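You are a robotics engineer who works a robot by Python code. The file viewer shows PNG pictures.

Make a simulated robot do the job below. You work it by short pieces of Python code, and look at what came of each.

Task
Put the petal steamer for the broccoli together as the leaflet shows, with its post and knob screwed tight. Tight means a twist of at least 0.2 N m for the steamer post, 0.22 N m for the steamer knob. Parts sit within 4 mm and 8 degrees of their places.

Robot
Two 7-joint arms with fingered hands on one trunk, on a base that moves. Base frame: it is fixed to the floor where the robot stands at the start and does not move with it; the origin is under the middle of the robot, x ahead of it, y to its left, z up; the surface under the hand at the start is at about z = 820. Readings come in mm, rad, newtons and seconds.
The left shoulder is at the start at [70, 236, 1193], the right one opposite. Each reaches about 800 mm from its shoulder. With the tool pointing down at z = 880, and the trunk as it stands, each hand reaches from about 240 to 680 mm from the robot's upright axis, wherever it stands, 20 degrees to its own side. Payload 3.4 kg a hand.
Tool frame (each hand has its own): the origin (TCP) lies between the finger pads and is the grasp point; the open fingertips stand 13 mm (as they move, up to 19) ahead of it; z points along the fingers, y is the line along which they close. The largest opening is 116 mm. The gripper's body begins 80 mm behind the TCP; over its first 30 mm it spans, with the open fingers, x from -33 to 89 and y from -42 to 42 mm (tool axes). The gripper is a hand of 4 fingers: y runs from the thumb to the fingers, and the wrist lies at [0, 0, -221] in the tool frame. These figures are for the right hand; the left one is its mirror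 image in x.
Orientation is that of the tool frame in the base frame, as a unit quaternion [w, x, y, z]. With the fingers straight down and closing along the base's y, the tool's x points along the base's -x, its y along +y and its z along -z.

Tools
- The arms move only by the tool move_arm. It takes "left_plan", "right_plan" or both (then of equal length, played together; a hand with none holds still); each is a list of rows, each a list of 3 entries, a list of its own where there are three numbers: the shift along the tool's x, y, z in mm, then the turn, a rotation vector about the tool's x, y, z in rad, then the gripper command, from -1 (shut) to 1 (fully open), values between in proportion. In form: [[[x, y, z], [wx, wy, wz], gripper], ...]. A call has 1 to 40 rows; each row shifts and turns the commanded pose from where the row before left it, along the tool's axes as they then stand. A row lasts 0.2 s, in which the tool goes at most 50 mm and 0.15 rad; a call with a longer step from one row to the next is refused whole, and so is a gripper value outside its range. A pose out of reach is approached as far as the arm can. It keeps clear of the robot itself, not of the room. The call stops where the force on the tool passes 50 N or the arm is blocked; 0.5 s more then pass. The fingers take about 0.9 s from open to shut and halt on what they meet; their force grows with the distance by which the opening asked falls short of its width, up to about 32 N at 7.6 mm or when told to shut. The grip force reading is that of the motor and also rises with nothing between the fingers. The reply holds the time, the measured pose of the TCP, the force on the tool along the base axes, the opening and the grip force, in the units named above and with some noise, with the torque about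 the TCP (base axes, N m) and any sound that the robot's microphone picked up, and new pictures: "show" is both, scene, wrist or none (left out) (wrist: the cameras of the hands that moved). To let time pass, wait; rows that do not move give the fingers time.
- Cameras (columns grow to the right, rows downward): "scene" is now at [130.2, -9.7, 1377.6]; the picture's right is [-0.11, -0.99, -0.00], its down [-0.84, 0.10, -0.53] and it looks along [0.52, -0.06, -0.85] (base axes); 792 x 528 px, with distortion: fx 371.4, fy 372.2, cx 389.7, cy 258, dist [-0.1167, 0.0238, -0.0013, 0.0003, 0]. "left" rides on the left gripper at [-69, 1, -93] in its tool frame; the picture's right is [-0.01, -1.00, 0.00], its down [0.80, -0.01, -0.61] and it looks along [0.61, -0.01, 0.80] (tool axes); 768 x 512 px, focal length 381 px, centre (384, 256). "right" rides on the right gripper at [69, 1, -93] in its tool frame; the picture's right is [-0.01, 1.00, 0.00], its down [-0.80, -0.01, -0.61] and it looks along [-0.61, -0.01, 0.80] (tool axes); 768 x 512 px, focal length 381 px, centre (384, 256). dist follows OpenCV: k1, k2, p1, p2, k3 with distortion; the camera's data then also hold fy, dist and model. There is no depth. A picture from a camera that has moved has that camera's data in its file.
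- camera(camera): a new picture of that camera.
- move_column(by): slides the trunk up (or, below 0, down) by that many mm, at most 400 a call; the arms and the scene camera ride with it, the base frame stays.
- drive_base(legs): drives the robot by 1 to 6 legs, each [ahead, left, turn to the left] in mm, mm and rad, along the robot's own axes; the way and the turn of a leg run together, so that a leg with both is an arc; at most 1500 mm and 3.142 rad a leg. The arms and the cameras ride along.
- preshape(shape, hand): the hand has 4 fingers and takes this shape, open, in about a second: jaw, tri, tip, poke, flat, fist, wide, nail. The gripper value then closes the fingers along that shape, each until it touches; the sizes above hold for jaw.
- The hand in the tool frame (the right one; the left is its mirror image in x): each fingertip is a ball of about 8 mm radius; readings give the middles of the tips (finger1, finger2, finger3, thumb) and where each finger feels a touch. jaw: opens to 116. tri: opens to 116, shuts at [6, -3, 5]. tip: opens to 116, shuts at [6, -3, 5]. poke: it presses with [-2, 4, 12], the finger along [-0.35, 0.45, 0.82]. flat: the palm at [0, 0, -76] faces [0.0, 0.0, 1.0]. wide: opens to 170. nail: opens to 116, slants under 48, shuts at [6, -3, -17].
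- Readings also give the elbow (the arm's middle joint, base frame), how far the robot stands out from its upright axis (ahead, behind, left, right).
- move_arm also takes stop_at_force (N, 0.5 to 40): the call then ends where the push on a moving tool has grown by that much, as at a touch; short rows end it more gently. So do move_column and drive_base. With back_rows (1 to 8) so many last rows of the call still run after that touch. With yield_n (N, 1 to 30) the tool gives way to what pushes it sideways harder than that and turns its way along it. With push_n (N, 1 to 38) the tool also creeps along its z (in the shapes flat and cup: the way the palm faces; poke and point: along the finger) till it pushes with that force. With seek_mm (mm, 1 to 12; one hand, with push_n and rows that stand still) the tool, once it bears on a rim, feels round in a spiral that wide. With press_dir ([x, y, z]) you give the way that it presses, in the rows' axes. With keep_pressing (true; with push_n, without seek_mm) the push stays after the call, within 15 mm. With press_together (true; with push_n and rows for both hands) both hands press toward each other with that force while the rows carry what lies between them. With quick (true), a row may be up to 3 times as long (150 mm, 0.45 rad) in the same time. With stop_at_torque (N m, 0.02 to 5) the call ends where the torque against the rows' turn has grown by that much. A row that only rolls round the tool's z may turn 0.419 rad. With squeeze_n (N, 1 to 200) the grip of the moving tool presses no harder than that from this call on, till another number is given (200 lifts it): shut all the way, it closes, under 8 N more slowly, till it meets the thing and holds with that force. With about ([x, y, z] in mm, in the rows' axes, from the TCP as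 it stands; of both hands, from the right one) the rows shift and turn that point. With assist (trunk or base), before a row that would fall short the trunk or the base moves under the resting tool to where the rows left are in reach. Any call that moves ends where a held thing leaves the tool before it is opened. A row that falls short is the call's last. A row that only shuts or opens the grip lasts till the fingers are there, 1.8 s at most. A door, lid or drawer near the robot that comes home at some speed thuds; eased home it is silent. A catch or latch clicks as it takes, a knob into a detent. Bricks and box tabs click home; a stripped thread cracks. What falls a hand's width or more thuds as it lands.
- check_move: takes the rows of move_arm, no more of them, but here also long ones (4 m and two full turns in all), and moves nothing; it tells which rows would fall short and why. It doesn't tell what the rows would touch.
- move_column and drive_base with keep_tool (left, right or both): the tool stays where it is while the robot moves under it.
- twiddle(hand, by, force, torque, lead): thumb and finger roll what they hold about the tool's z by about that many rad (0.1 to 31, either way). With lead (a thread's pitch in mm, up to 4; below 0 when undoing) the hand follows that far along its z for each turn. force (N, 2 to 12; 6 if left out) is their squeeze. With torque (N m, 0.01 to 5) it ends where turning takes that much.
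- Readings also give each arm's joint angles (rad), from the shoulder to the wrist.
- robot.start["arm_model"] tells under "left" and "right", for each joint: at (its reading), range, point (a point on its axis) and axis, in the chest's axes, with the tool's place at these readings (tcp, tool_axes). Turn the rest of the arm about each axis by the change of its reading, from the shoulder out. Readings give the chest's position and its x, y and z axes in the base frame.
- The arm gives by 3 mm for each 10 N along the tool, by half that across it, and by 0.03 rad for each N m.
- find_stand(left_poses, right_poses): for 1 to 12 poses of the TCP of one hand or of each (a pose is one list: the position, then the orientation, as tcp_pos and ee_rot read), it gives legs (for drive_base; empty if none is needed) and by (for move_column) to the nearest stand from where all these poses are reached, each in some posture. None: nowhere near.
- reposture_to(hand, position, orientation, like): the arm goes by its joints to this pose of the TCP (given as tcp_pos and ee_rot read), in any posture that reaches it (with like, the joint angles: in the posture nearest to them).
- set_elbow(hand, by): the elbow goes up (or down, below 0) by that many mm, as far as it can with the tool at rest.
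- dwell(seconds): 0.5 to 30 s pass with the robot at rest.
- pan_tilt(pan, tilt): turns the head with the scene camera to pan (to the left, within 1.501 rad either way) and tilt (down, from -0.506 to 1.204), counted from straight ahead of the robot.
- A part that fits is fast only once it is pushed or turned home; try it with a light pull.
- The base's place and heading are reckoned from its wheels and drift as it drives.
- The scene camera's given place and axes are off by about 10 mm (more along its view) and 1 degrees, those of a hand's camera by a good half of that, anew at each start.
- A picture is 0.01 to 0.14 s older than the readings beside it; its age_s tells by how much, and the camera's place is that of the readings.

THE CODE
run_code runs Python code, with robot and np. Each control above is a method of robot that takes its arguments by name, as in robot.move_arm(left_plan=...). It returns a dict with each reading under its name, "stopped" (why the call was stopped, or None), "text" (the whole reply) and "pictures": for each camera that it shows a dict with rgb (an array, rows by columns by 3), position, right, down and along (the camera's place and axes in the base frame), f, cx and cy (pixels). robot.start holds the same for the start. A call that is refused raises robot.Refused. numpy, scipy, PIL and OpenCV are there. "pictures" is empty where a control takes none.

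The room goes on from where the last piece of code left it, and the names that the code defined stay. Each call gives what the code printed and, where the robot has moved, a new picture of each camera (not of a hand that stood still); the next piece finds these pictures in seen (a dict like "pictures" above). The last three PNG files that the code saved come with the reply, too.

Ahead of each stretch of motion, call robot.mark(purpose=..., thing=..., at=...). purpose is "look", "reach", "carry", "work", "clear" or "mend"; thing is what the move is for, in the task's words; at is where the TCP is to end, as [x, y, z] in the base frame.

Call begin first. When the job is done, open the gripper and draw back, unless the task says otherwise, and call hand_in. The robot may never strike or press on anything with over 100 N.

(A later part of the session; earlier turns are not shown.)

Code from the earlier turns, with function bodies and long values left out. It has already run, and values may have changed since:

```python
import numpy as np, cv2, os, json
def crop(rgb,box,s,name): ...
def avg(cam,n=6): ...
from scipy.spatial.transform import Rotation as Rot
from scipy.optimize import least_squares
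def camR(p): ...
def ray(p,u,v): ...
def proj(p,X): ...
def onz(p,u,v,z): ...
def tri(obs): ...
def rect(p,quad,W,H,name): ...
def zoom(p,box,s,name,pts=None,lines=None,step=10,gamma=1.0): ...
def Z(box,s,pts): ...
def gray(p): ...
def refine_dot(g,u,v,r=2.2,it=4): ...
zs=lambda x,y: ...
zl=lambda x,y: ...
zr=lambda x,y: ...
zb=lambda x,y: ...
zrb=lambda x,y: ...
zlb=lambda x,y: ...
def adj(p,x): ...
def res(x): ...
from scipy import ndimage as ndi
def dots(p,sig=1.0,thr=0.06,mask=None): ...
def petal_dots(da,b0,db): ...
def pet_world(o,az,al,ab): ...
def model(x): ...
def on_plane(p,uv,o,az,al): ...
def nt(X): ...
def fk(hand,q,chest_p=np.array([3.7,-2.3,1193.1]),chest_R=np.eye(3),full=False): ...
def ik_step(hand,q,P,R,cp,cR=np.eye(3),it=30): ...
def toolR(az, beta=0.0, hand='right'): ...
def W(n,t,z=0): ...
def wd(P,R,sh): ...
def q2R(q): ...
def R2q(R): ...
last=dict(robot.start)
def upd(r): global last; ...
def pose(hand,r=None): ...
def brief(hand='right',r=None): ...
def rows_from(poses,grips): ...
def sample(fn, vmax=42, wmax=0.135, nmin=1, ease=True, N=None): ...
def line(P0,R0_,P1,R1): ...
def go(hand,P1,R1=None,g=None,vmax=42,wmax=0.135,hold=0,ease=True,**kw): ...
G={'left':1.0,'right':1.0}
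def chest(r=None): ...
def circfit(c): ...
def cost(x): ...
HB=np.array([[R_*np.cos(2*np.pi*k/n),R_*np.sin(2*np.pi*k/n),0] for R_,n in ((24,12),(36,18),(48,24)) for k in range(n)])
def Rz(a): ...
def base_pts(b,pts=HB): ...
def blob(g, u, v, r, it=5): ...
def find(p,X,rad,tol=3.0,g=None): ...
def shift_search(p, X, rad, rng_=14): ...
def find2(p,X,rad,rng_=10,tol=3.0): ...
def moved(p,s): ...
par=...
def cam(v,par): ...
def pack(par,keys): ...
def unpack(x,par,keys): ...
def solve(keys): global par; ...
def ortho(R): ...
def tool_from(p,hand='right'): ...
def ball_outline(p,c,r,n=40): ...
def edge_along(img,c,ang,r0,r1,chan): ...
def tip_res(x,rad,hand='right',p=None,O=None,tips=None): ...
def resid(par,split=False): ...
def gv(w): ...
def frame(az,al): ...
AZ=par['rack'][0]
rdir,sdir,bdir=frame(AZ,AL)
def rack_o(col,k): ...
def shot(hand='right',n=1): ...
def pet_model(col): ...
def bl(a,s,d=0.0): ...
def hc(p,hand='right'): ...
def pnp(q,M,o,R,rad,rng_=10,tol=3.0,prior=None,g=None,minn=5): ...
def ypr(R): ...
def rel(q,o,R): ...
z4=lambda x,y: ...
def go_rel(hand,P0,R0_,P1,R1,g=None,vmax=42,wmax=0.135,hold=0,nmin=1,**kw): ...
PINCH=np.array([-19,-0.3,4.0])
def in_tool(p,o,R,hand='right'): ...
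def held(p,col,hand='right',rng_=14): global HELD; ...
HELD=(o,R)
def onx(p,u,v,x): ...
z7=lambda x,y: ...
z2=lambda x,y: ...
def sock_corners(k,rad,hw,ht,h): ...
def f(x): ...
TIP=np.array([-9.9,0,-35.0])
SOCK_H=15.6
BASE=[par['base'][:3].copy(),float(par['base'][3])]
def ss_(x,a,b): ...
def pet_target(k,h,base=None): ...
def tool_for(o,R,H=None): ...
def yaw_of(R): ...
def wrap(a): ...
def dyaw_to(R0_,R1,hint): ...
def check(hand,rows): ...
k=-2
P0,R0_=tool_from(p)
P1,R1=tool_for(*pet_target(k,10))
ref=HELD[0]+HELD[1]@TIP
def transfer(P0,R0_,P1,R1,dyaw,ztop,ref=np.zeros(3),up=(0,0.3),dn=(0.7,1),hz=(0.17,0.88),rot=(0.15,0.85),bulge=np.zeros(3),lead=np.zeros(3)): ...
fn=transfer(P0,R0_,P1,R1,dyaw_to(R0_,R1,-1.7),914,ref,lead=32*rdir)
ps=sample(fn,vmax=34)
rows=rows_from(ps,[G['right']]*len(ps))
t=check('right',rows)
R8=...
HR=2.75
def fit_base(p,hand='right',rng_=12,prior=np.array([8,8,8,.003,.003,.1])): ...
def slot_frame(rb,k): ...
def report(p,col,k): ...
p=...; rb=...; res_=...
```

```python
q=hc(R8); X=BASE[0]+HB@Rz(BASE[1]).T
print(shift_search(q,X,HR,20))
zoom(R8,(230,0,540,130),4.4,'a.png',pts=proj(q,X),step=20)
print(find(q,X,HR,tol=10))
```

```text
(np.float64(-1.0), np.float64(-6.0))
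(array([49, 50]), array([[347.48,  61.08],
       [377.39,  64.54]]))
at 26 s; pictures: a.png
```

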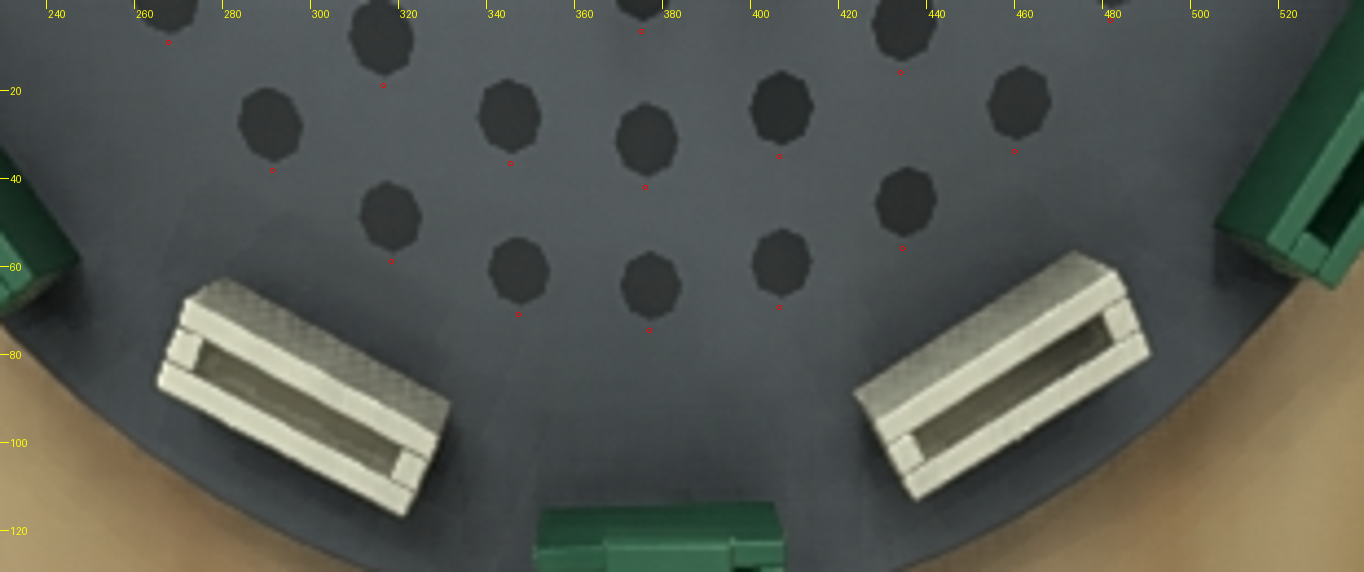

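```python
def all_blobs(p,rmin=1.2,rmax=13):
    key=id(p['rgb'])
    if key in BL_CACHE and BL_CACHE[key][0] is p['rgb']: return BL_CACHE[key][1]
    g=gray(p); gs=cv2.GaussianBlur(g,(0,0),0.6); out=[]
    for ks in (11,19,31):
        bg=cv2.morphologyEx(gs,cv2.MORPH_CLOSE,cv2.getStructuringElement(cv2.MORPH_ELLIPSE,(ks,ks)))
        d=(bg-gs)/(bg+5); dm=ndi.maximum_filter(d,size=7)
        lab,n=ndi.label((d>0.10)&(d>0.5*dm))
        for j,sl in enumerate(ndi.find_objects(lab)):
            h,w=sl[0].stop-sl[0].start,sl[1].stop-sl[1].start
            if max(h,w)>ks or min(h,w)<2 or sl[0].start<1 or sl[1].start<1 or sl[0].stop>=g.shape[0] or sl[1].stop>=g.shape[1]: continue
            m=lab[sl]==j+1; a=m.sum()
            if a<4: continue
            ys,xs=np.nonzero(m); cov=np.cov(np.r_[[xs],[ys]],bias=True)+np.eye(2)/12; ev=np.linalg.eigvalsh(cov)
            if a/(4*np.pi*np.sqrt(ev[0]*ev[1]))<0.93 or ev[1]/ev[0]>6: continue
            s2=(slice(max(sl[0].start-3,0),sl[0].stop+3),slice(max(sl[1].start-3,0),sl[1].stop+3)); m2=lab[s2]==j+1
            md=ndi.binary_dilation(m2,iterations=2); ring=ndi.binary_dilation(md)&~md
            if ring.sum()<6: continue
            yy,xx=np.mgrid[:m2.shape[0],:m2.shape[1]]; w_=g[s2]
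            A=np.c_[np.ones(ring.sum()),xx[ring],yy[ring]]; co=np.linalg.lstsq(A,w_[ring],rcond=None)[0]; b=co[0]+co[1]*xx+co[2]*yy
            lo=np.percentile(w_[m2],25); con=np.mean(b[m2])-lo
            if con<6 or np.std(w_[ring]-b[ring])>0.16*con: continue
            Wt=np.clip(((b-w_)/np.maximum(b-lo,1)-0.15)/0.7,0,1)*md
            u=(Wt*xx).sum()/Wt.sum()+s2[1].start; v=(Wt*yy).sum()/Wt.sum()+s2[0].start
            if any(abs(o[0]-u)+abs(o[1]-v)<2 for o in out): continue
            out.append((u,v,np.sqrt(Wt.sum()/np.pi)))
    out=np.array(out).reshape(-1,3)
    if len(BL_CACHE)>6: BL_CACHE.clear()
    BL_CACHE[key]=(p['rgb'],out); return out
BL_CACHE={}
def match(q,X,rad,B,tol,shift=(0,0)):
    uv=proj(q,X)+shift; dep=(X-q['position'])@np.array(q['along']); rp=rad*q['f']/np.maximum(dep,1)
    d=np.linalg.norm(uv[:,None]-B[None,:,:2],axis=2); ratio=B[None,:,2]/rp[:,None]
    d[(ratio<0.55)|(ratio>1.5)]=1e9; d[dep<20]=1e9
    i=np.nonzero(d.min(1)<tol)[0]; return i,B[d.argmin(1)[i],:2]
def pnp(q,M,o,R,rad,rng_=12,prior=None,minn=4,tol=4.0):
    B=all_blobs(q); X=o+M@R.T; uv0=proj(q,X)
    dd=(B[None,:,:2]-uv0[:,None]).reshape(-1,2); dd=dd[np.linalg.norm(dd,axis=1)<rng_]
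    if len(dd)==0: return None
    sc=[]
    for sft in dd:
        i,uv=match(q,X,rad,B,tol,sft); sc.append(np.sum(1-0.5*(np.linalg.norm(uv-uv0[i]-sft,axis=1)/tol)**2)-0.5*np.linalg.norm(sft)/rng_)
    i,uv=match(q,X,rad,B,tol,dd[np.argmax(sc)]); x=np.zeros(6)
    for it in range(4):
        if len(i)<minn: return None
        def f(x):
            r=((proj(q,o+x[:3]+M[i]@(Rot.from_rotvec(x[3:]).as_matrix()@R).T)-uv)/0.12).ravel()
            return r if prior is None else np.r_[r,x/prior]
        s=least_squares(f,x,loss='soft_l1',x_scale=[1,1,1,.02,.02,.02]); x=s.x; n=len(i); e=np.std(s.fun[:2*n])*.12
        if it<3: i,uv=match(q,o+x[:3]+M@(Rot.from_rotvec(x[3:]).as_matrix()@R).T,rad,B,(3,1.5,0.8)[it])
    return o+x[:3],Rot.from_rotvec(x[3:]).as_matrix()@R,n,e
HR=2.9
def fit_base(p,hand='right',rng_=18,prior=np.array([8,8,8,.003,.003,.1])):
    return pnp(hc(p,hand),HB,BASE[0],Rz(BASE[1]),HR,rng_=rng_,prior=prior)
import time; t0=time.time()
p=shot(n=2)
for pp in (R8,p): res_,rb,e,a=report(pp,'G',k)
print(rb[0],ypr(rb[1]),time.time()-t0)
def overlay(p,res_,rb,k,name='a.png',box=(250,30,520,200),s=5):
    q=hc(p); L=[]
    for kk in (k-1,k,k+1):
        for hw,ht in ((11.9,3.9),(9.4,1.5)):
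            c=rb[0]+sock_corners(kk,72 if kk%2==0 else 64,hw,ht,SOCK_H)@rb[1].T; L.append(proj(q,np.r_[c,c[:1]]))
    t=np.array([[-11,-8.85,-14],[-11,-8.85,-30],[-11,-7,-34.05],[-11,7,-34.05],[-11,8.85,-30],[-11,8.85,-14]]); L.append(proj(q,res_[0]+t@res_[1].T))
    zoom(p,box,s,name,lines=L,gamma=0.6,step=20)
overlay(p,res_,rb,k)
zoom(p,(335,100,425,190),12,'b.png',gamma=0.55)
S8=avg('scene',3); zoom(S8,(385,225,465,305),12,'c.png',gamma=0.6)
```

```text
tip-slot [ 8.37  0.53 10.46] ypr [-0.88 -3.94  1.86] pinch [-21.07   0.75  -0.94] n 12 10 rms 0.03 0.02
tip-slot [ 8.38  0.53 10.47] ypr [-0.89 -3.95  1.86] pinch [-21.05   0.75  -0.95] n 12 10 rms 0.03 0.02
[628.42 -33.68 842.66] [-12.77  -0.02   0.02] 1.4230687618255615
at 26 s; pictures: a.png, b.png, c.png
```

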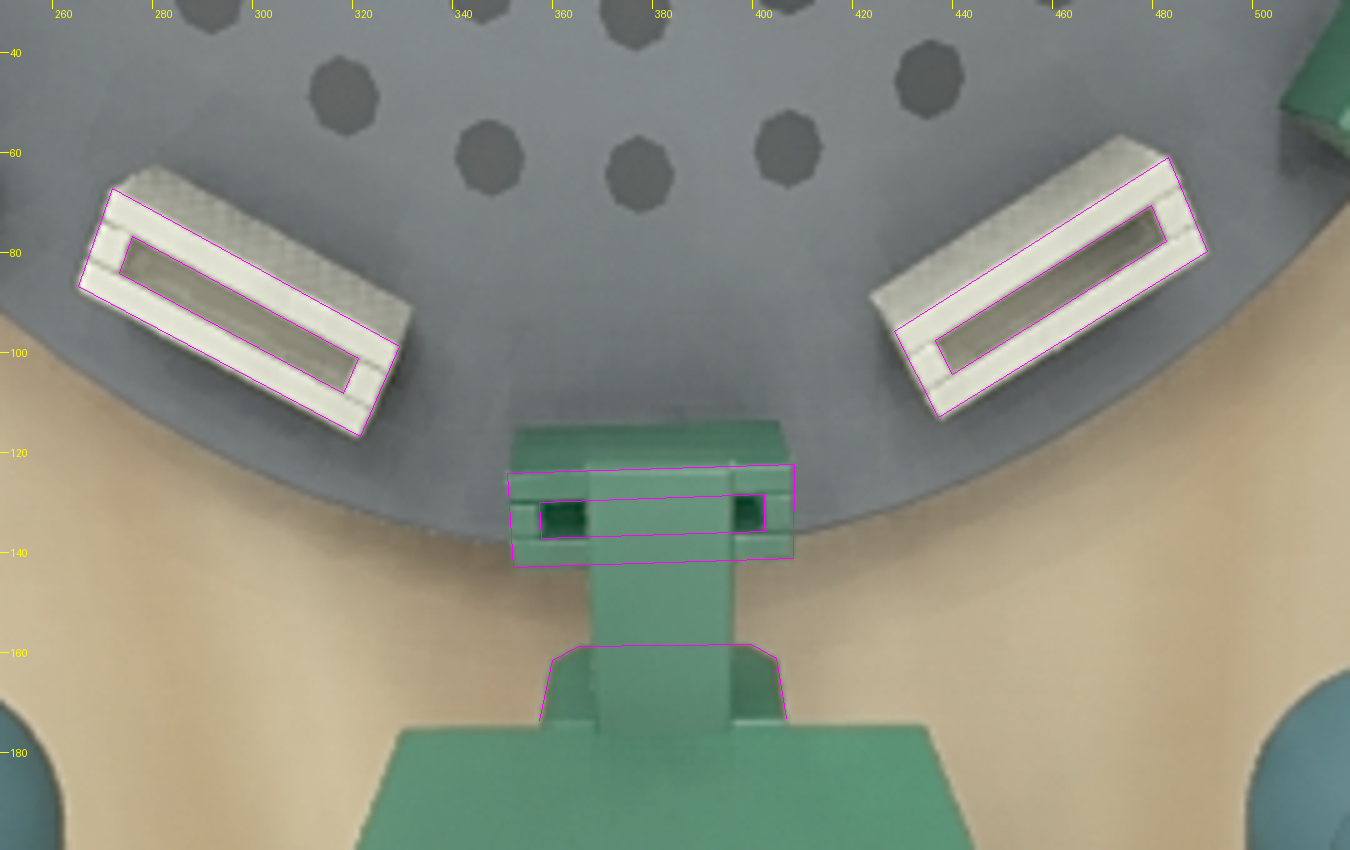

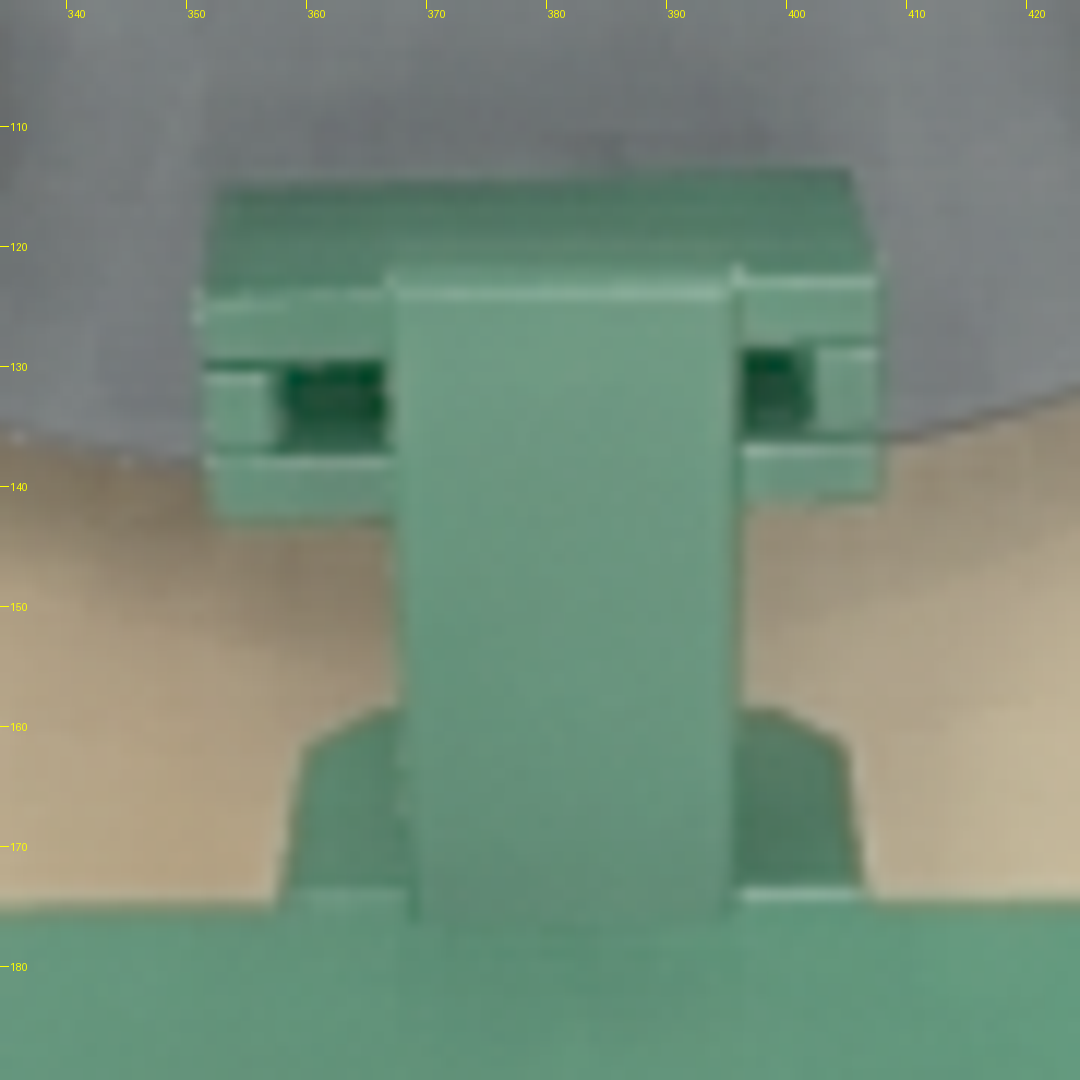

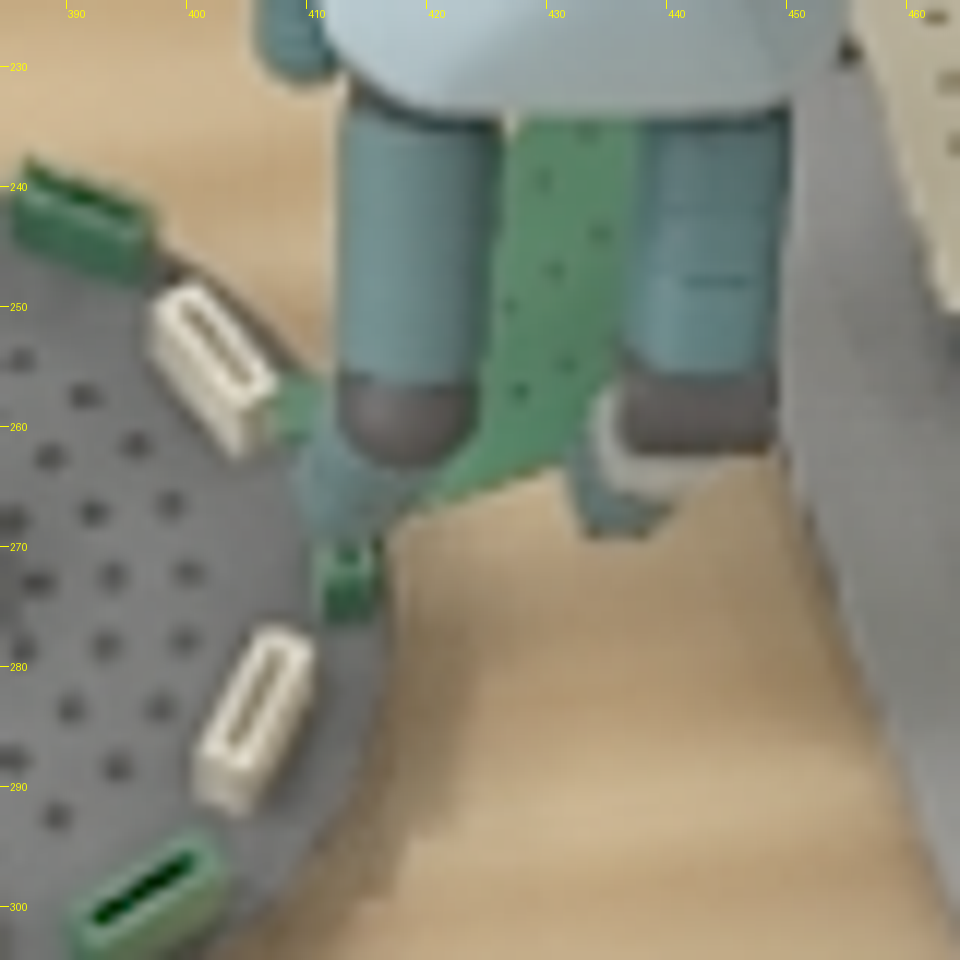

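```python
def align(p,res_,rb,k,h,off=(0,0),pitch=0.0,vmax=8,hold=0,**kw):
    so,sR=slot_frame(rb,k); Rp=sR@Rot.from_rotvec([0,pitch,0]).as_matrix(); o=so+sR@np.array([off[0],off[1],h])-Rp@TIP
    P0,R0_=tool_from(p); P1,R1=tool_for(o,Rp)
    return go_rel('right',P0,R0_,P1,R1,vmax=vmax,wmax=0.05,hold=hold,**kw)
r=align(p,res_,rb,k,2.5); brief()
BASE=[rb[0].copy(),float(np.radians(ypr(rb[1])[0]))]
p=shot(n=2); res_,rb,e,a=report(p,'G',k)
overlay(p,res_,rb,k,box=(320,90,440,200),s=9)
```

```text
t 27.5 stop None P [652.4, -113.3, 927.0] F [1.0, -0.4, 0.1] T [-0.01, 0.04, 0.0] open 59.8 gf 0.0
   q [1.051, 0.641, -1.262, 1.665, 1.236, -1.468, 1.044] chest [168.8, -189.0, 1262.8] ['right_touch: [-, [-19.1, 33.0, 3.2], [-19.1, -32.3, 3.1], -]']
tip-slot [ 0.1  -1.13  4.26] ypr [ 0.11 -0.43 -0.73] pinch [-21.05   0.78  -1.49] n 12 17 rms 0.03 0.03
at 28 s; pictures: scene, right, a.png
```

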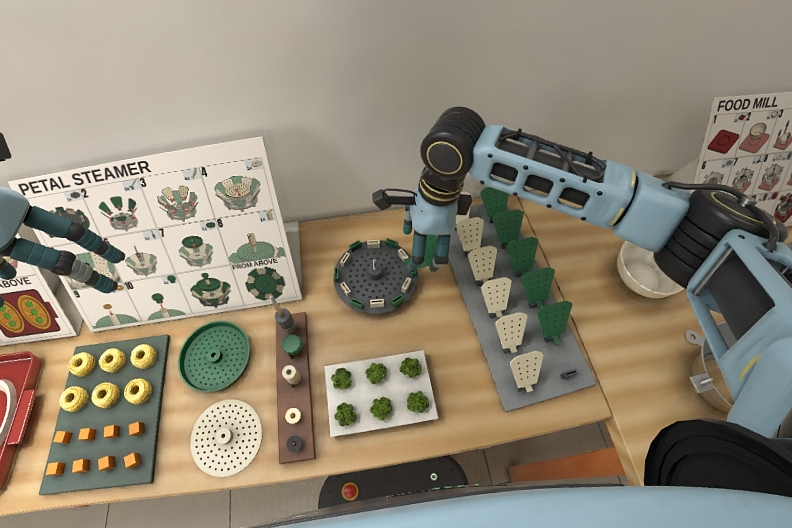

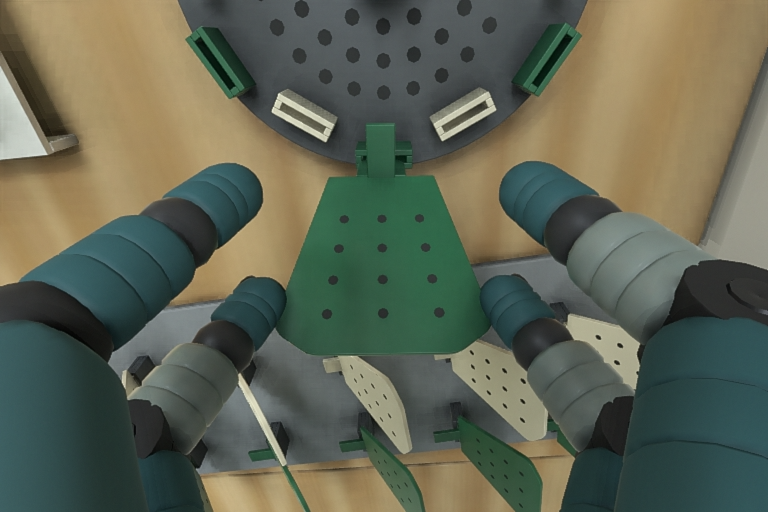

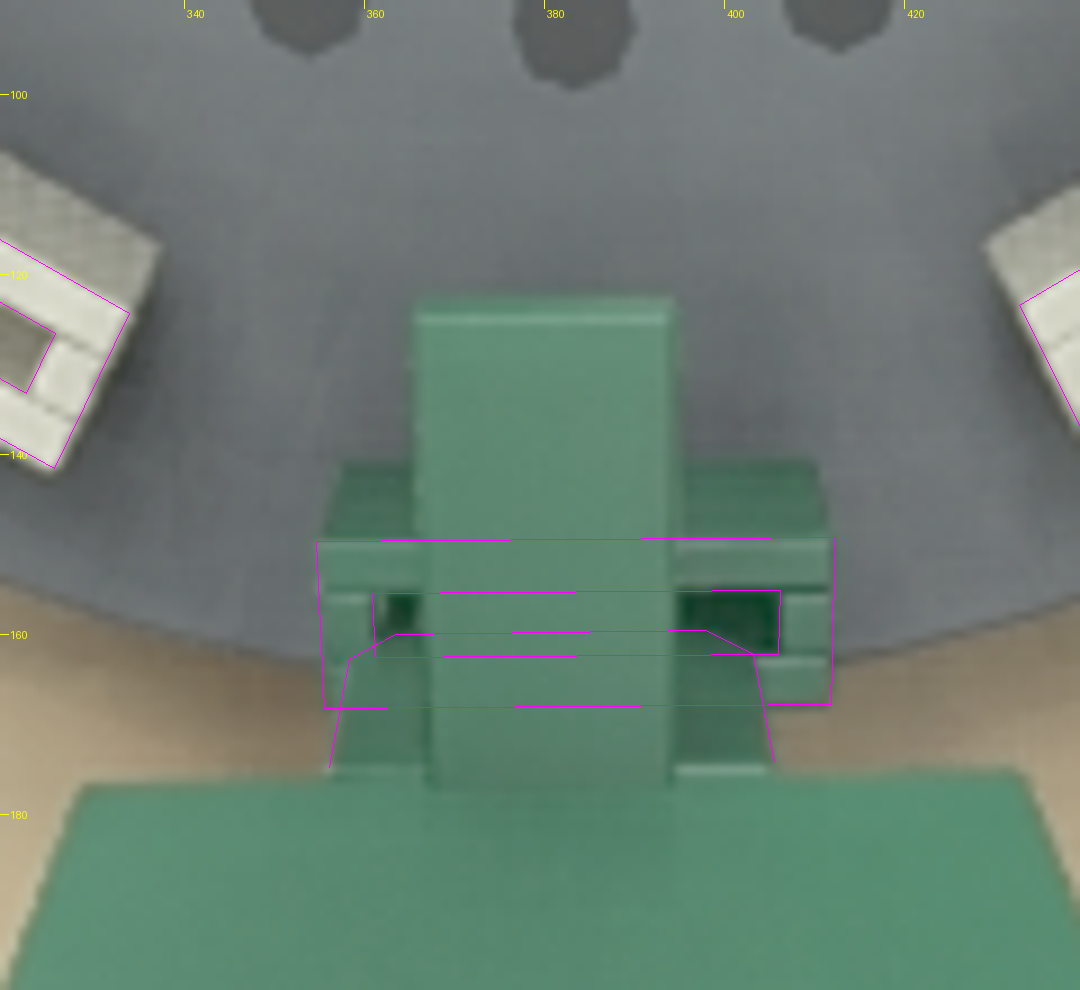

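```python
def insert(p,res_,rb,k,hs,off=(0,0),**kw):
    so,sR=slot_frame(rb,k); P0,R0_=tool_from(p); ps=[(P0,R0_)]
    for h in hs: ps.append(tool_for(so+sR@np.array([off[0],off[1],h])-sR@TIP,sR))
    return upd(robot.move_arm(right_plan=rows_from(ps,[G['right']]*len(ps)),**kw))
r=insert(p,res_,rb,k,[2,0,-2.5,-5.5],stop_at_force=3); brief()
p=shot(n=2); res_,rb,e,a=report(p,'G',k)
overlay(p,res_,rb,k,box=(320,90,440,200),s=9)
```

```text
t 28.8 stop None P [653.5, -113.0, 917.5] F [0.4, 0.0, -0.2] T [-0.02, 0.02, 0.03] open 59.8 gf 0.1
   q [1.03, 0.648, -1.271, 1.667, 1.21, -1.433, 1.04] chest [168.8, -189.1, 1262.8] ['right_touch: [-, [-19.3, 31.5, 2.8], [-19.7, -32.9, 2.6], -]']
tip-slot [ 0.18 -0.53 -5.38] ypr [-0.16 -0.39  0.64] pinch [-21.03   0.03  -2.03] n 12 17 rms 0.03 0.03
at 29 s; pictures: scene, right, a.png
```

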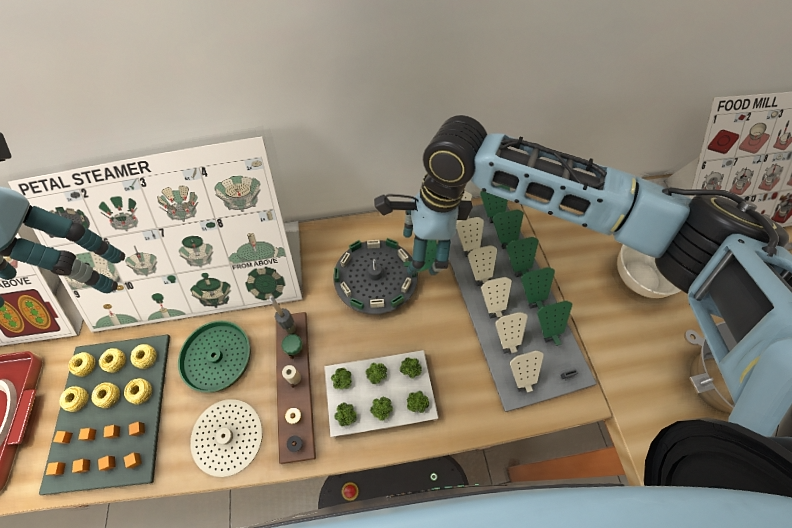

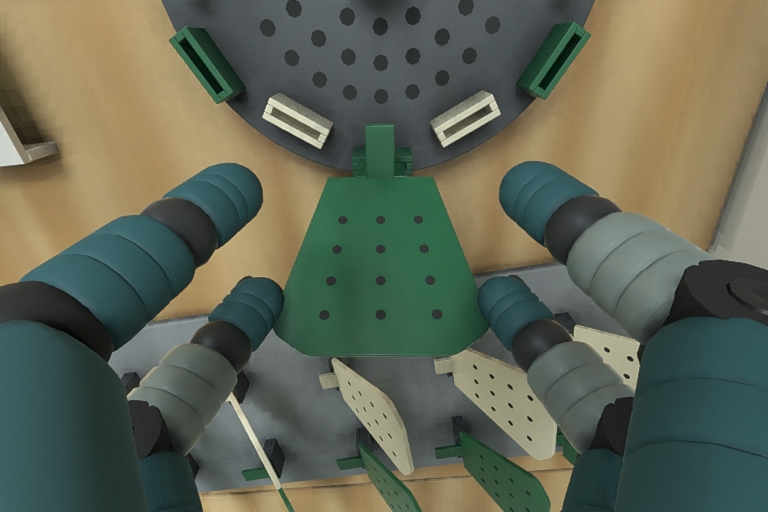

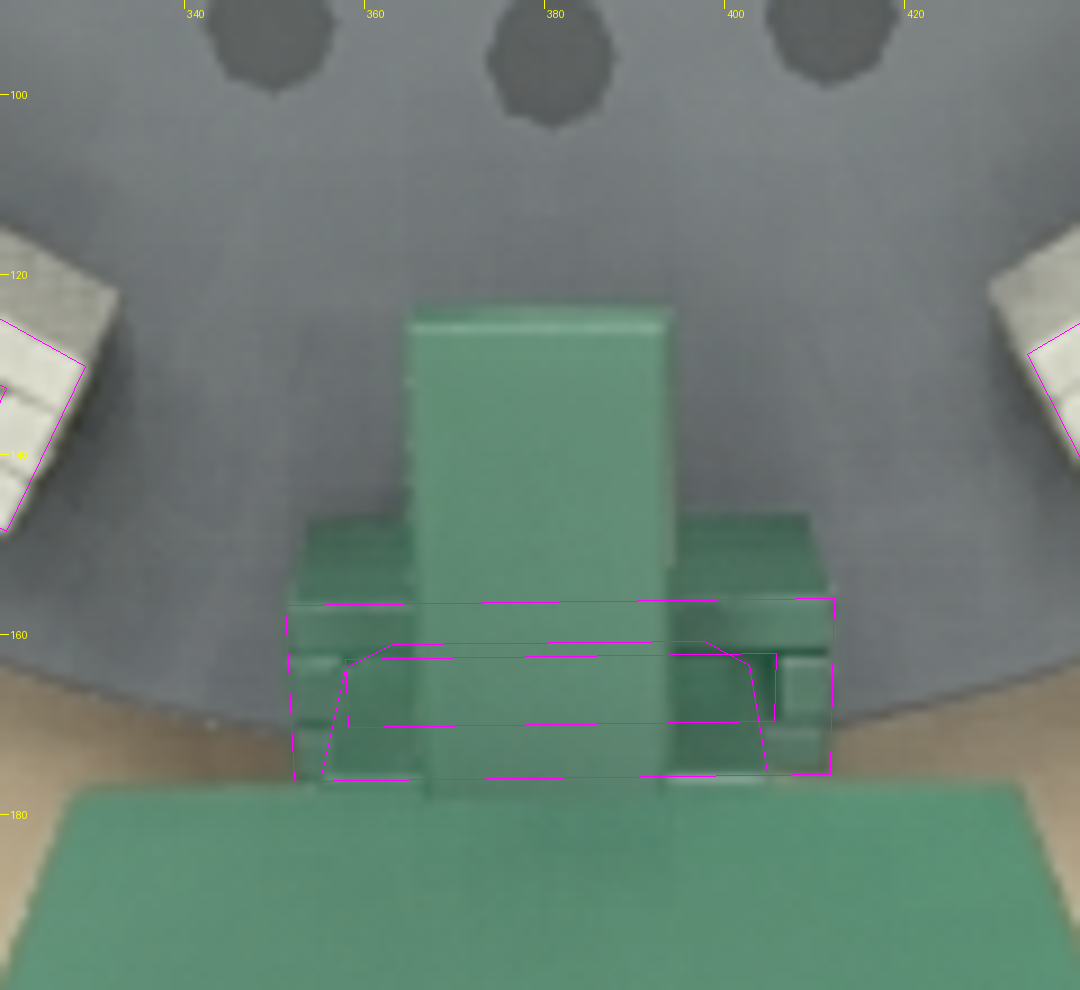

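```python
robot.mark(purpose="work",thing="green petal",at=(pose('right')[0]-[0,0,12]).round(1).tolist())
r=insert(p,res_,rb,k,[-8,-11,-14,-16,-18.5],stop_at_force=3); brief(); print(r['text'][-300:])
p=shot(n=2); res_,rb,e,a=report(p,'G',k)
```

```text
t 30.2 stop None P [655.5, -111.5, 905.0] F [-0.4, 0.1, 0.0] T [0.01, -0.04, 0.02] open 59.8 gf 0.0
   q [1.012, 0.635, -1.274, 1.628, 1.208, -1.407, 1.016] chest [168.7, -189.1, 1262.8] ['right_touch: [-, [-18.4, 31.8, 3.1], [-18.8, -32.3, 2.9], -]']
4.014]
trunk travel left (down, up): [-770.0, 170.0]
robot x, y, heading: [168.5, -193.4, 0.394]
stands out: [550.0, 263.0, 569.0, 448.0]
chest position: [168.7, -189.1, 1262.8]
chest axes: [[0.9245, 0.3813, -0.0023], [-0.3813, 0.9245, -0.0007], [0.0019, 0.0015, 1.0]]
head pan, tilt: [-0.152, 0.998]
tip-slot [  0.09  -0.3  -18.  ] ypr [ 0.05 -0.11 -0.9 ] pinch [-21.38   0.56  -2.18] n 12 17 rms 0.03 0.03
at 30 s; pictures: scene, right
```

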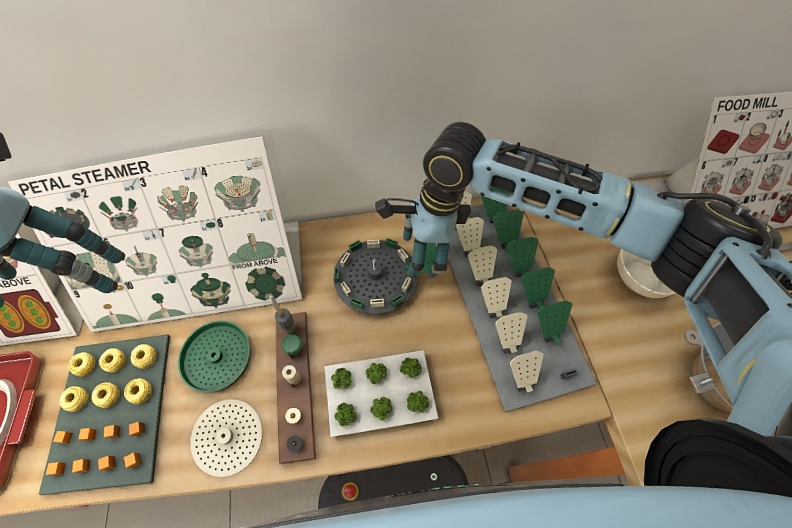

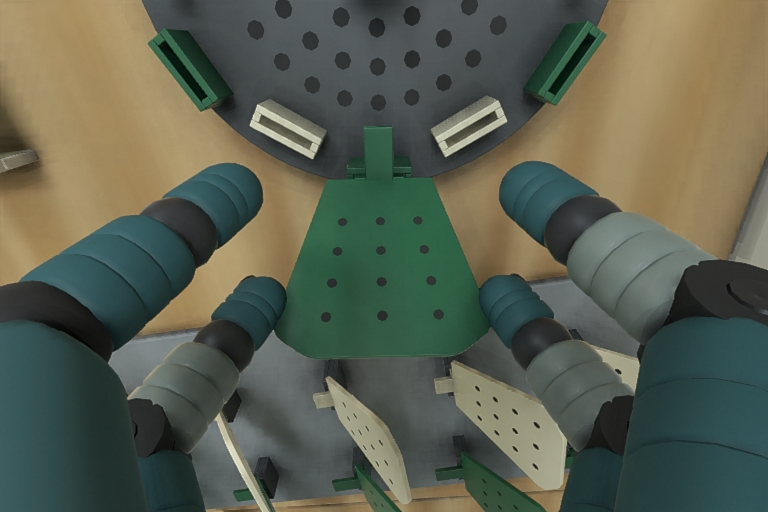

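```python
r=insert(p,res_,rb,k,[-19.2,-20.5],stop_at_force=3); brief()
p=shot(n=1); res_,rb,e,a=report(p,'G',k)
robot.mark(purpose="clear",thing="green petal",at=pose('right')[0].round(1).tolist())
G['right']=gv(71)
r=upd(robot.move_arm(right_plan=[[[0,0,0],[0,0,0],G['right']]]*2)); brief(); print(r['right_fingertips'])
p=shot(n=1); res_,rb,e,a=report(p,'G',k)
```

```text
t 31.0 stop None P [655.5, -112.2, 901.3] F [-0.7, 0.4, 1.1] T [-0.01, -0.02, -0.01] open 59.4 gf 0.1
   q [1.005, 0.637, -1.278, 1.634, 1.194, -1.4, 1.019] chest [168.4, -188.8, 1262.8] ['right_touch: [-, [-18.7, 31.8, 1.6], [-19.5, -30.8, 3.4], -]']
tip-slot [ -0.02  -0.22 -18.02] ypr [ 0.01  0.27 -0.46] pinch [-21.29   0.84  -4.87] n 12 17 rms 0.03 0.03
t 32.0 stop None P [654.8, -112.2, 900.9] F [0.4, -0.1, -0.5] T [0.01, 0.01, -0.04] open 71.3 gf 0.0
   q [1.005, 0.637, -1.278, 1.634, 1.194, -1.398, 1.019] chest [168.7, -189.0, 1262.8] []
[[19.1, 43.3, 4.5], [-19.0, 41.3, 4.5], [-18.3, -41.7, 5.1], [18.8, -43.7, 5.0]]
tip-slot [  0.13  -0.26 -17.99] ypr [ 0.02 -0.19 -0.59] pinch [-20.38   0.77  -5.97] n 12 17 rms 0.03 0.03
at 32 s; pictures: scene, right
```

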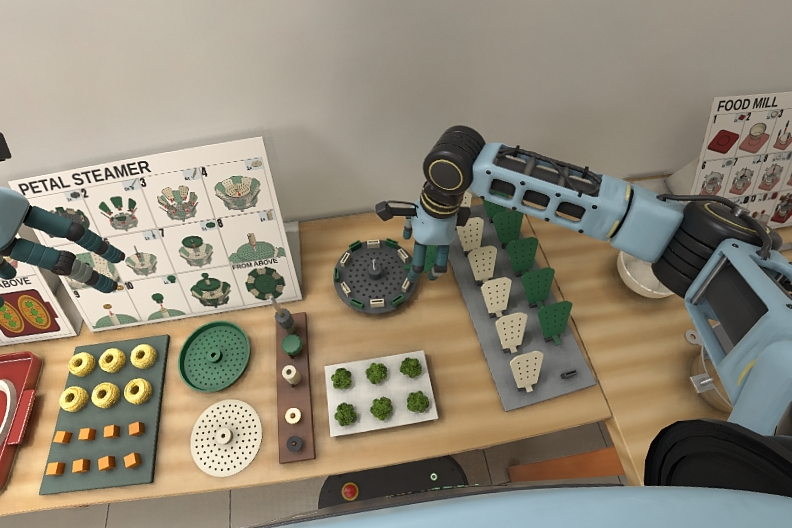

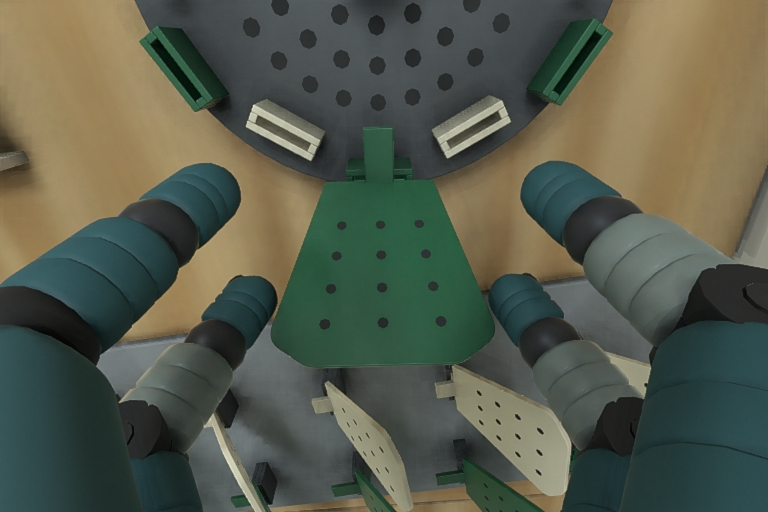

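```python
WID={'G':65.4,'C':56.2}
def pinch_pose(o,R,col,beta,dz=0.0,a=35.5,dy=0.0):
    az=np.radians(ypr(R)[0]); Rt=toolR(az,beta)
    return o+R@bl(a,dy,1.25)+[0,0,dz]-Rt@PINCH,Rt
def to_rack(col,kr,beta,hint,ztop=945,opening=None,lead=np.zeros(3),bulge=np.zeros(3),dz=26):
    p=shot(); P0,R0_=tool_from(p); P1,R1=pinch_pose(rack_o(col,kr),Rz(AZ),col,beta,dz)
    fn=transfer(P0,R0_,P1,R1,dyaw_to(R0_,R1,hint),ztop,PINCH,up=(0,0.25),dn=(0.75,1),hz=(0.12,0.92),rot=(0.12,0.9),lead=lead,bulge=bulge)
    ps=sample(fn); g1=gv(opening or WID[col]+5); gs=[G['right']]*3+[g1]*len(ps); rows=rows_from(ps,gs)
    t=check('right',rows)
    if 'fall short' in t: print(t); return None
    G['right']=g1
    robot.mark(purpose="reach",thing={'G':'green petal','C':'cream petal'}[col],at=(P1-[0,0,dz]).round(1).tolist())
    r=upd(robot.move_arm(right_plan=rows)); brief(); print(r['right_fingertips'])
    p=shot(n=2); res_=pnp(hc(p),pet_model(col),rack_o(col,kr),Rz(AZ),1.4,rng_=16,prior=np.array([5,5,5,.05,.05,.05]))
    print('petal',res_[0]-rack_o(col,kr),ypr(res_[1]),res_[2:]); return p,res_
out=to_rack('G',1,0.08,1.7)
```

```text
t 35.8 stop None P [588.1, -365.9, 916.9] F [0.1, 0.1, 0.5] T [0.02, 0.0, 0.01] open 70.5 gf 0.0
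   q [0.89, 1.595, -1.386, 2.346, 1.157, -1.147, -0.798] chest [167.0, -189.9, 1261.8] []
[[19.1, 43.3, 4.5], [-18.4, 43.0, 4.6], [-18.9, -43.5, 3.8], [18.8, -43.5, 5.2]]
petal [-1.98 -0.04  0.37] [26.17 -0.26  0.07] (12, np.float64(0.0225166462416693))
at 36 s; pictures: scene, right
```

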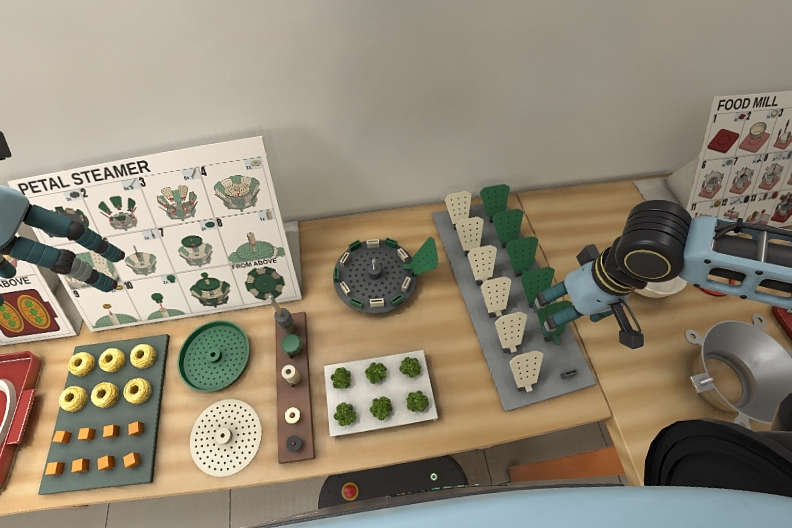

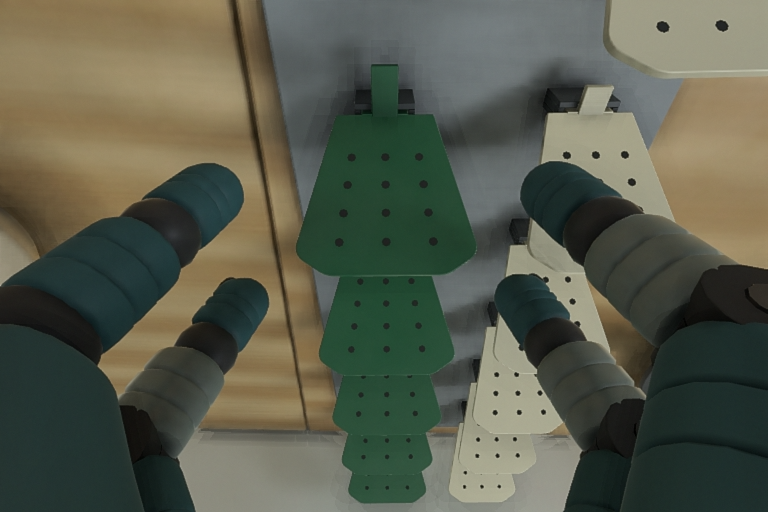

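```python
def pick(p,res_,col,beta,sq=10,bias=-0.8,lift=24,a=35.5,dz=0.0):
    global HELD
    o=res_[0]; R=Rz(np.radians(ypr(res_[1])[0]))
    P0,R0_=tool_from(p); Pa,Ra=pinch_pose(o,R,col,beta,dz=dz,a=a,dy=bias); Pb,_=pinch_pose(o,R,col,beta,dz=dz,a=a)
    Pm=Pa+[0,0,14]
    ps=[(P0,R0_),(Pm,Ra),(Pa+[0,0,5],Ra),(Pa,Ra),(Pa,Ra),(Pb,Ra),(Pb,Ra),(Pb,Ra)]
    g0=G['right']; g1=gv(WID[col]-sq); G['right']=g1
    r=upd(robot.move_arm(right_plan=rows_from(ps,[g0]*4+[g1]*3))); brief(); print(r['right_fingertips'])
    p=shot(); rr=pnp(hc(p),pet_model(col),o,R,1.4,rng_=16); HELD=in_tool(p,*rr[:2]); print('gripped: pinch',HELD[0]+HELD[1]@bl(35.5,0,1.25),ypr(rr[1]),rr[2:])
    if not r.get('right_touch') or r['right_touch'][1] is None or r['right_touch'][2] is None: print('NO GRIP'); return None
    P0,R0_=tool_from(p)
    robot.mark(purpose="carry",thing={'G':'green petal','C':'cream petal'}[col],at=(P0+[0,0,lift]).round(1).tolist())
    r=go_rel('right',P0,R0_,P0+[0,0,lift],R0_,vmax=9); brief()
    p=shot(); rr=held(p,col); print('lifted: pinch',HELD[0]+HELD[1]@bl(35.5,0,1.25),ypr(rr[1]),rr[2:]); return p
p=pick(*out,'G',0.08)
```

```text
t 39.2 stop None P [588.7, -361.8, 888.7] F [-0.9, -1.0, -0.7] T [-0.01, -0.05, -0.02] open 56.8 gf 0.1
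   q [0.846, 1.525, -1.415, 2.281, 1.094, -1.112, -0.766] chest [166.8, -190.0, 1261.8] ['right_touch: [-, [-18.5, 33.2, 5.6], [-19.4, -32.8, 3.8], -]']
[[19.9, 35.2, 5.3], [-19.3, 39.3, 5.4], [-18.6, -39.0, 4.9], [19.9, -34.4, 4.7]]
gripped: pinch [-17.69   0.31   1.6 ] [26.21 -0.15 -0.99] (12, np.float64(0.029830834884930008))
t 40.6 stop None P [587.8, -362.1, 911.4] F [-0.5, -1.2, -0.4] T [-0.01, -0.02, 0.0] open 56.2 gf 0.0
   q [0.876, 1.569, -1.375, 2.328, 1.155, -1.157, -0.784] chest [166.9, -190.0, 1261.8] ['right_touch: [-, [-19.2, 32.6, 3.9], [-19.1, -33.3, 4.5], -]']
lifted: pinch [-18.1    0.48   0.73] [26.54 -2.45 -1.26] (12, np.float64(0.020562557885923406))
at 41 s; pictures: scene, right
```

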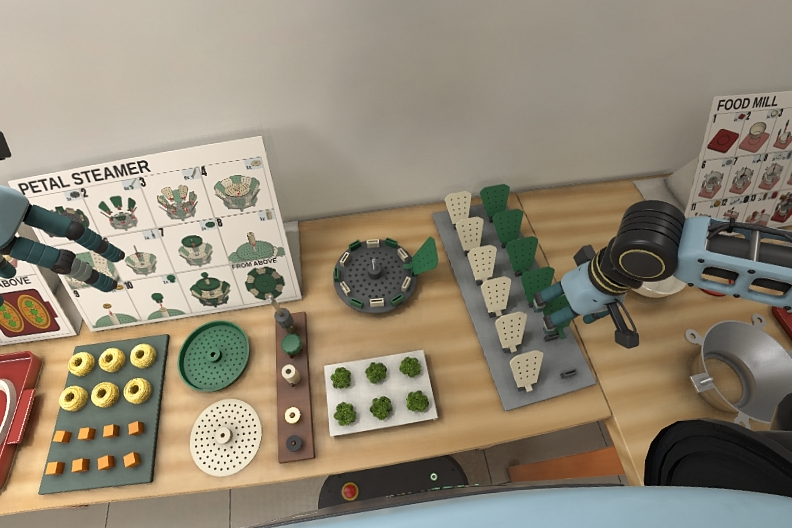

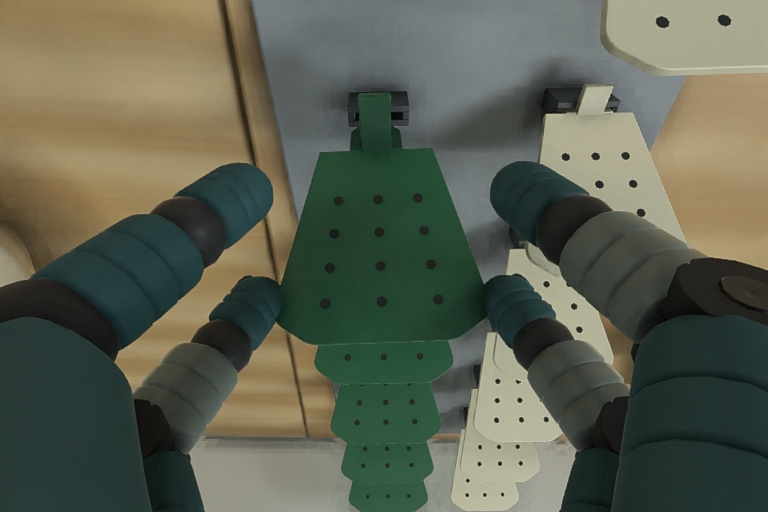

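```python
def carry(p,col,k,hint,ztop=924,h=10,pre=np.radians(2.5),lead=np.zeros(3),bulge=np.zeros(3),**kw):
    P0,R0_=tool_from(p); o,R=pet_target(k,h)
    # allow for the petal's slow swing about the pinch
    pin=HELD[0]+HELD[1]@bl(33,0,1.25); Rs=Rot.from_rotvec(-pre*HELD[1][:,1]).as_matrix(); H=(pin+Rs@(HELD[0]-pin),Rs@HELD[1])
    P1,R1=tool_for(o,R,H); ref=HELD[0]+HELD[1]@TIP
    fn=transfer(P0,R0_,P1,R1,dyaw_to(R0_,R1,hint),ztop,ref,lead=lead,bulge=bulge,**{**dict(up=(0,0.25),dn=(0.78,1),hz=(0.15,0.88),rot=(0.08,0.88)),**kw})
    ps=sample(fn,vmax=40,wmax=0.145); rows=rows_from(ps,[G['right']]*len(ps))
    t=check('right',rows)
    if 'fall short' in t: print(t); return None
    robot.mark(purpose="carry",thing={'G':'green petal','C':'cream petal'}[col],at=(P1-[0,0,h+18]).round(1).tolist())
    r=upd(robot.move_arm(right_plan=rows)); brief()
    p=shot(n=2); return (p,)+report(p,col,k)
k=-4
out=carry(p,'G',k,-2.77,lead=10*rdir)
if out: overlay(out[0],out[1],out[2],k)
```

```text
t 46.2 stop None P [568.0, -94.1, 934.2] F [0.3, 0.7, 0.8] T [-0.01, 0.0, 0.0] open 54.4 gf 0.1
   q [1.021, 0.499, -1.316, 1.868, 1.08, -1.693, 2.426] chest [168.5, -188.0, 1262.8] ['heard: thud']
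Traceback (most recent call last):
  File "code42", line 15, in <module>
    out=carry(p,'G',k,-2.77,lead=10*rdir)
  File "code42", line 13, in carry
    p=shot(n=2); return (p,)+report(p,col,k)
                             ~~~~~~^^^^^^^^^
  File "code33", line 8, in report
    res_=held(p,col); rb=fit_base(p); so,sR=slot_frame(rb,k)
  File "code29", line 5, in held
    HELD=in_tool(p,*res_[:2],hand); return res_
                    ~~~~^^^^
TypeError: 'NoneType' object is not subscriptable
at 46 s; pictures: scene, right
```

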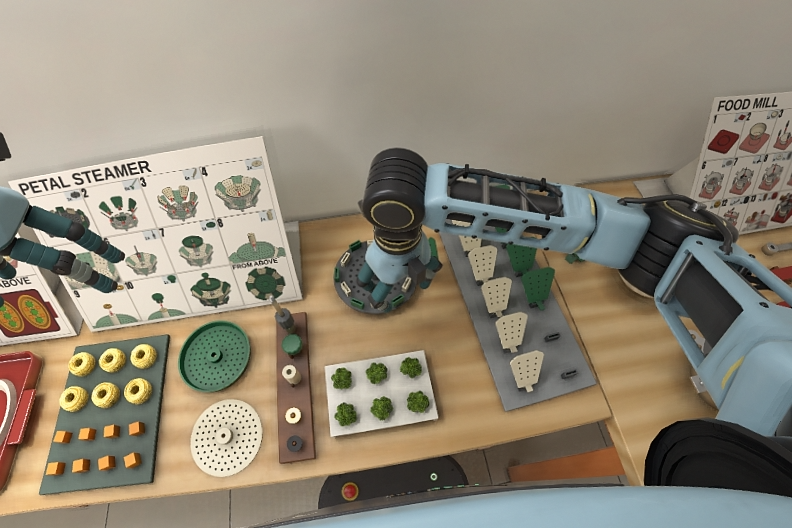

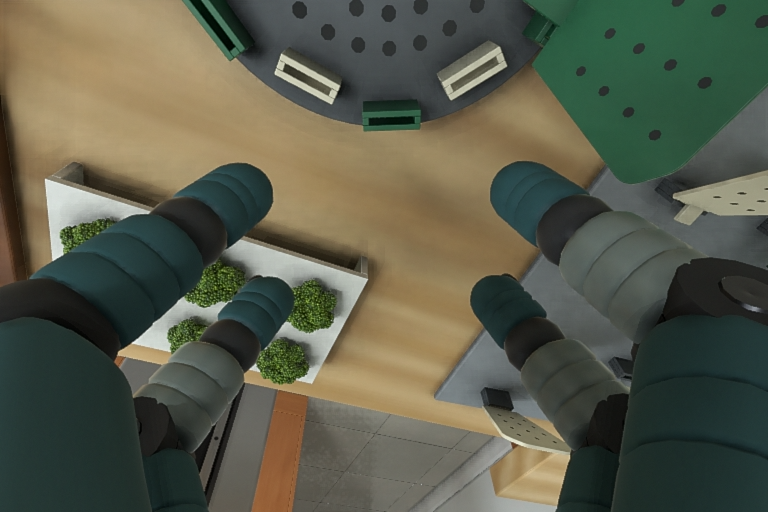

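```python
Sx=avg('scene',3); zoom(Sx,(470,200,660,360),7,'a.png',gamma=0.7,step=20)
print(last['text'])
```

```text
t: 46.2
left_tcp_pos: [383.1, 247.7, 1142.1]
left_ee_rot: [-0.001, -0.193, 0.981, 0.0]
left_contact_force: [0.2, 0.6, -1.2]
left_ft_torque: [0.0, 0.0, -0.01]
left_opening: 115.8
left_grasp_force: 0.0
left_shape: jaw
left_fingertips: [[-19.4, 66.3, 5.0], [19.5, 65.8, 4.9], [18.6, -65.7, 5.7], [-19.3, -65.7, 5.3]]
left_joint angles: [1.782, 1.429, -1.449, 2.161, -1.356, 1.829, -0.81]
left_elbow: [100.0, 323.8, 1281.8]
right_tcp_pos: [568.0, -94.1, 934.2]
right_ee_rot: [0.01, 0.918, 0.395, 0.008]
right_contact_force: [0.3, 0.7, 0.8]
right_ft_torque: [-0.01, 0.0, 0.0]
right_opening: 54.4
right_grasp_force: 0.1
right_shape: tip
right_fingertips: [[19.9, 35.2, 5.3], [-19.1, 34.6, 5.0], [-19.4, -35.0, 5.5], [19.9, -34.4, 4.7]]
right_joint angles: [1.021, 0.499, -1.316, 1.868, 1.08, -1.693, 2.426]
right_elbow: [566.0, -397.1, 1135.3]
right joints allow a turn about the tool's z of: [0.873, -5.411]
trunk travel left (down, up): [-770.0, 170.0]
robot x, y, heading: [168.5, -193.4, 0.394]
stands out: [497.0, 263.0, 570.0, 405.0]
chest position: [168.5, -188.0, 1262.8]
chest axes: [[0.9245, 0.3813, -0.0023], [-0.3813, 0.9245, -0.0009], [0.0018, 0.0018, 1.0]]
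head pan, tilt: [-0.152, 0.998]
heard: thud
at 46 s; pictures: a.png
```

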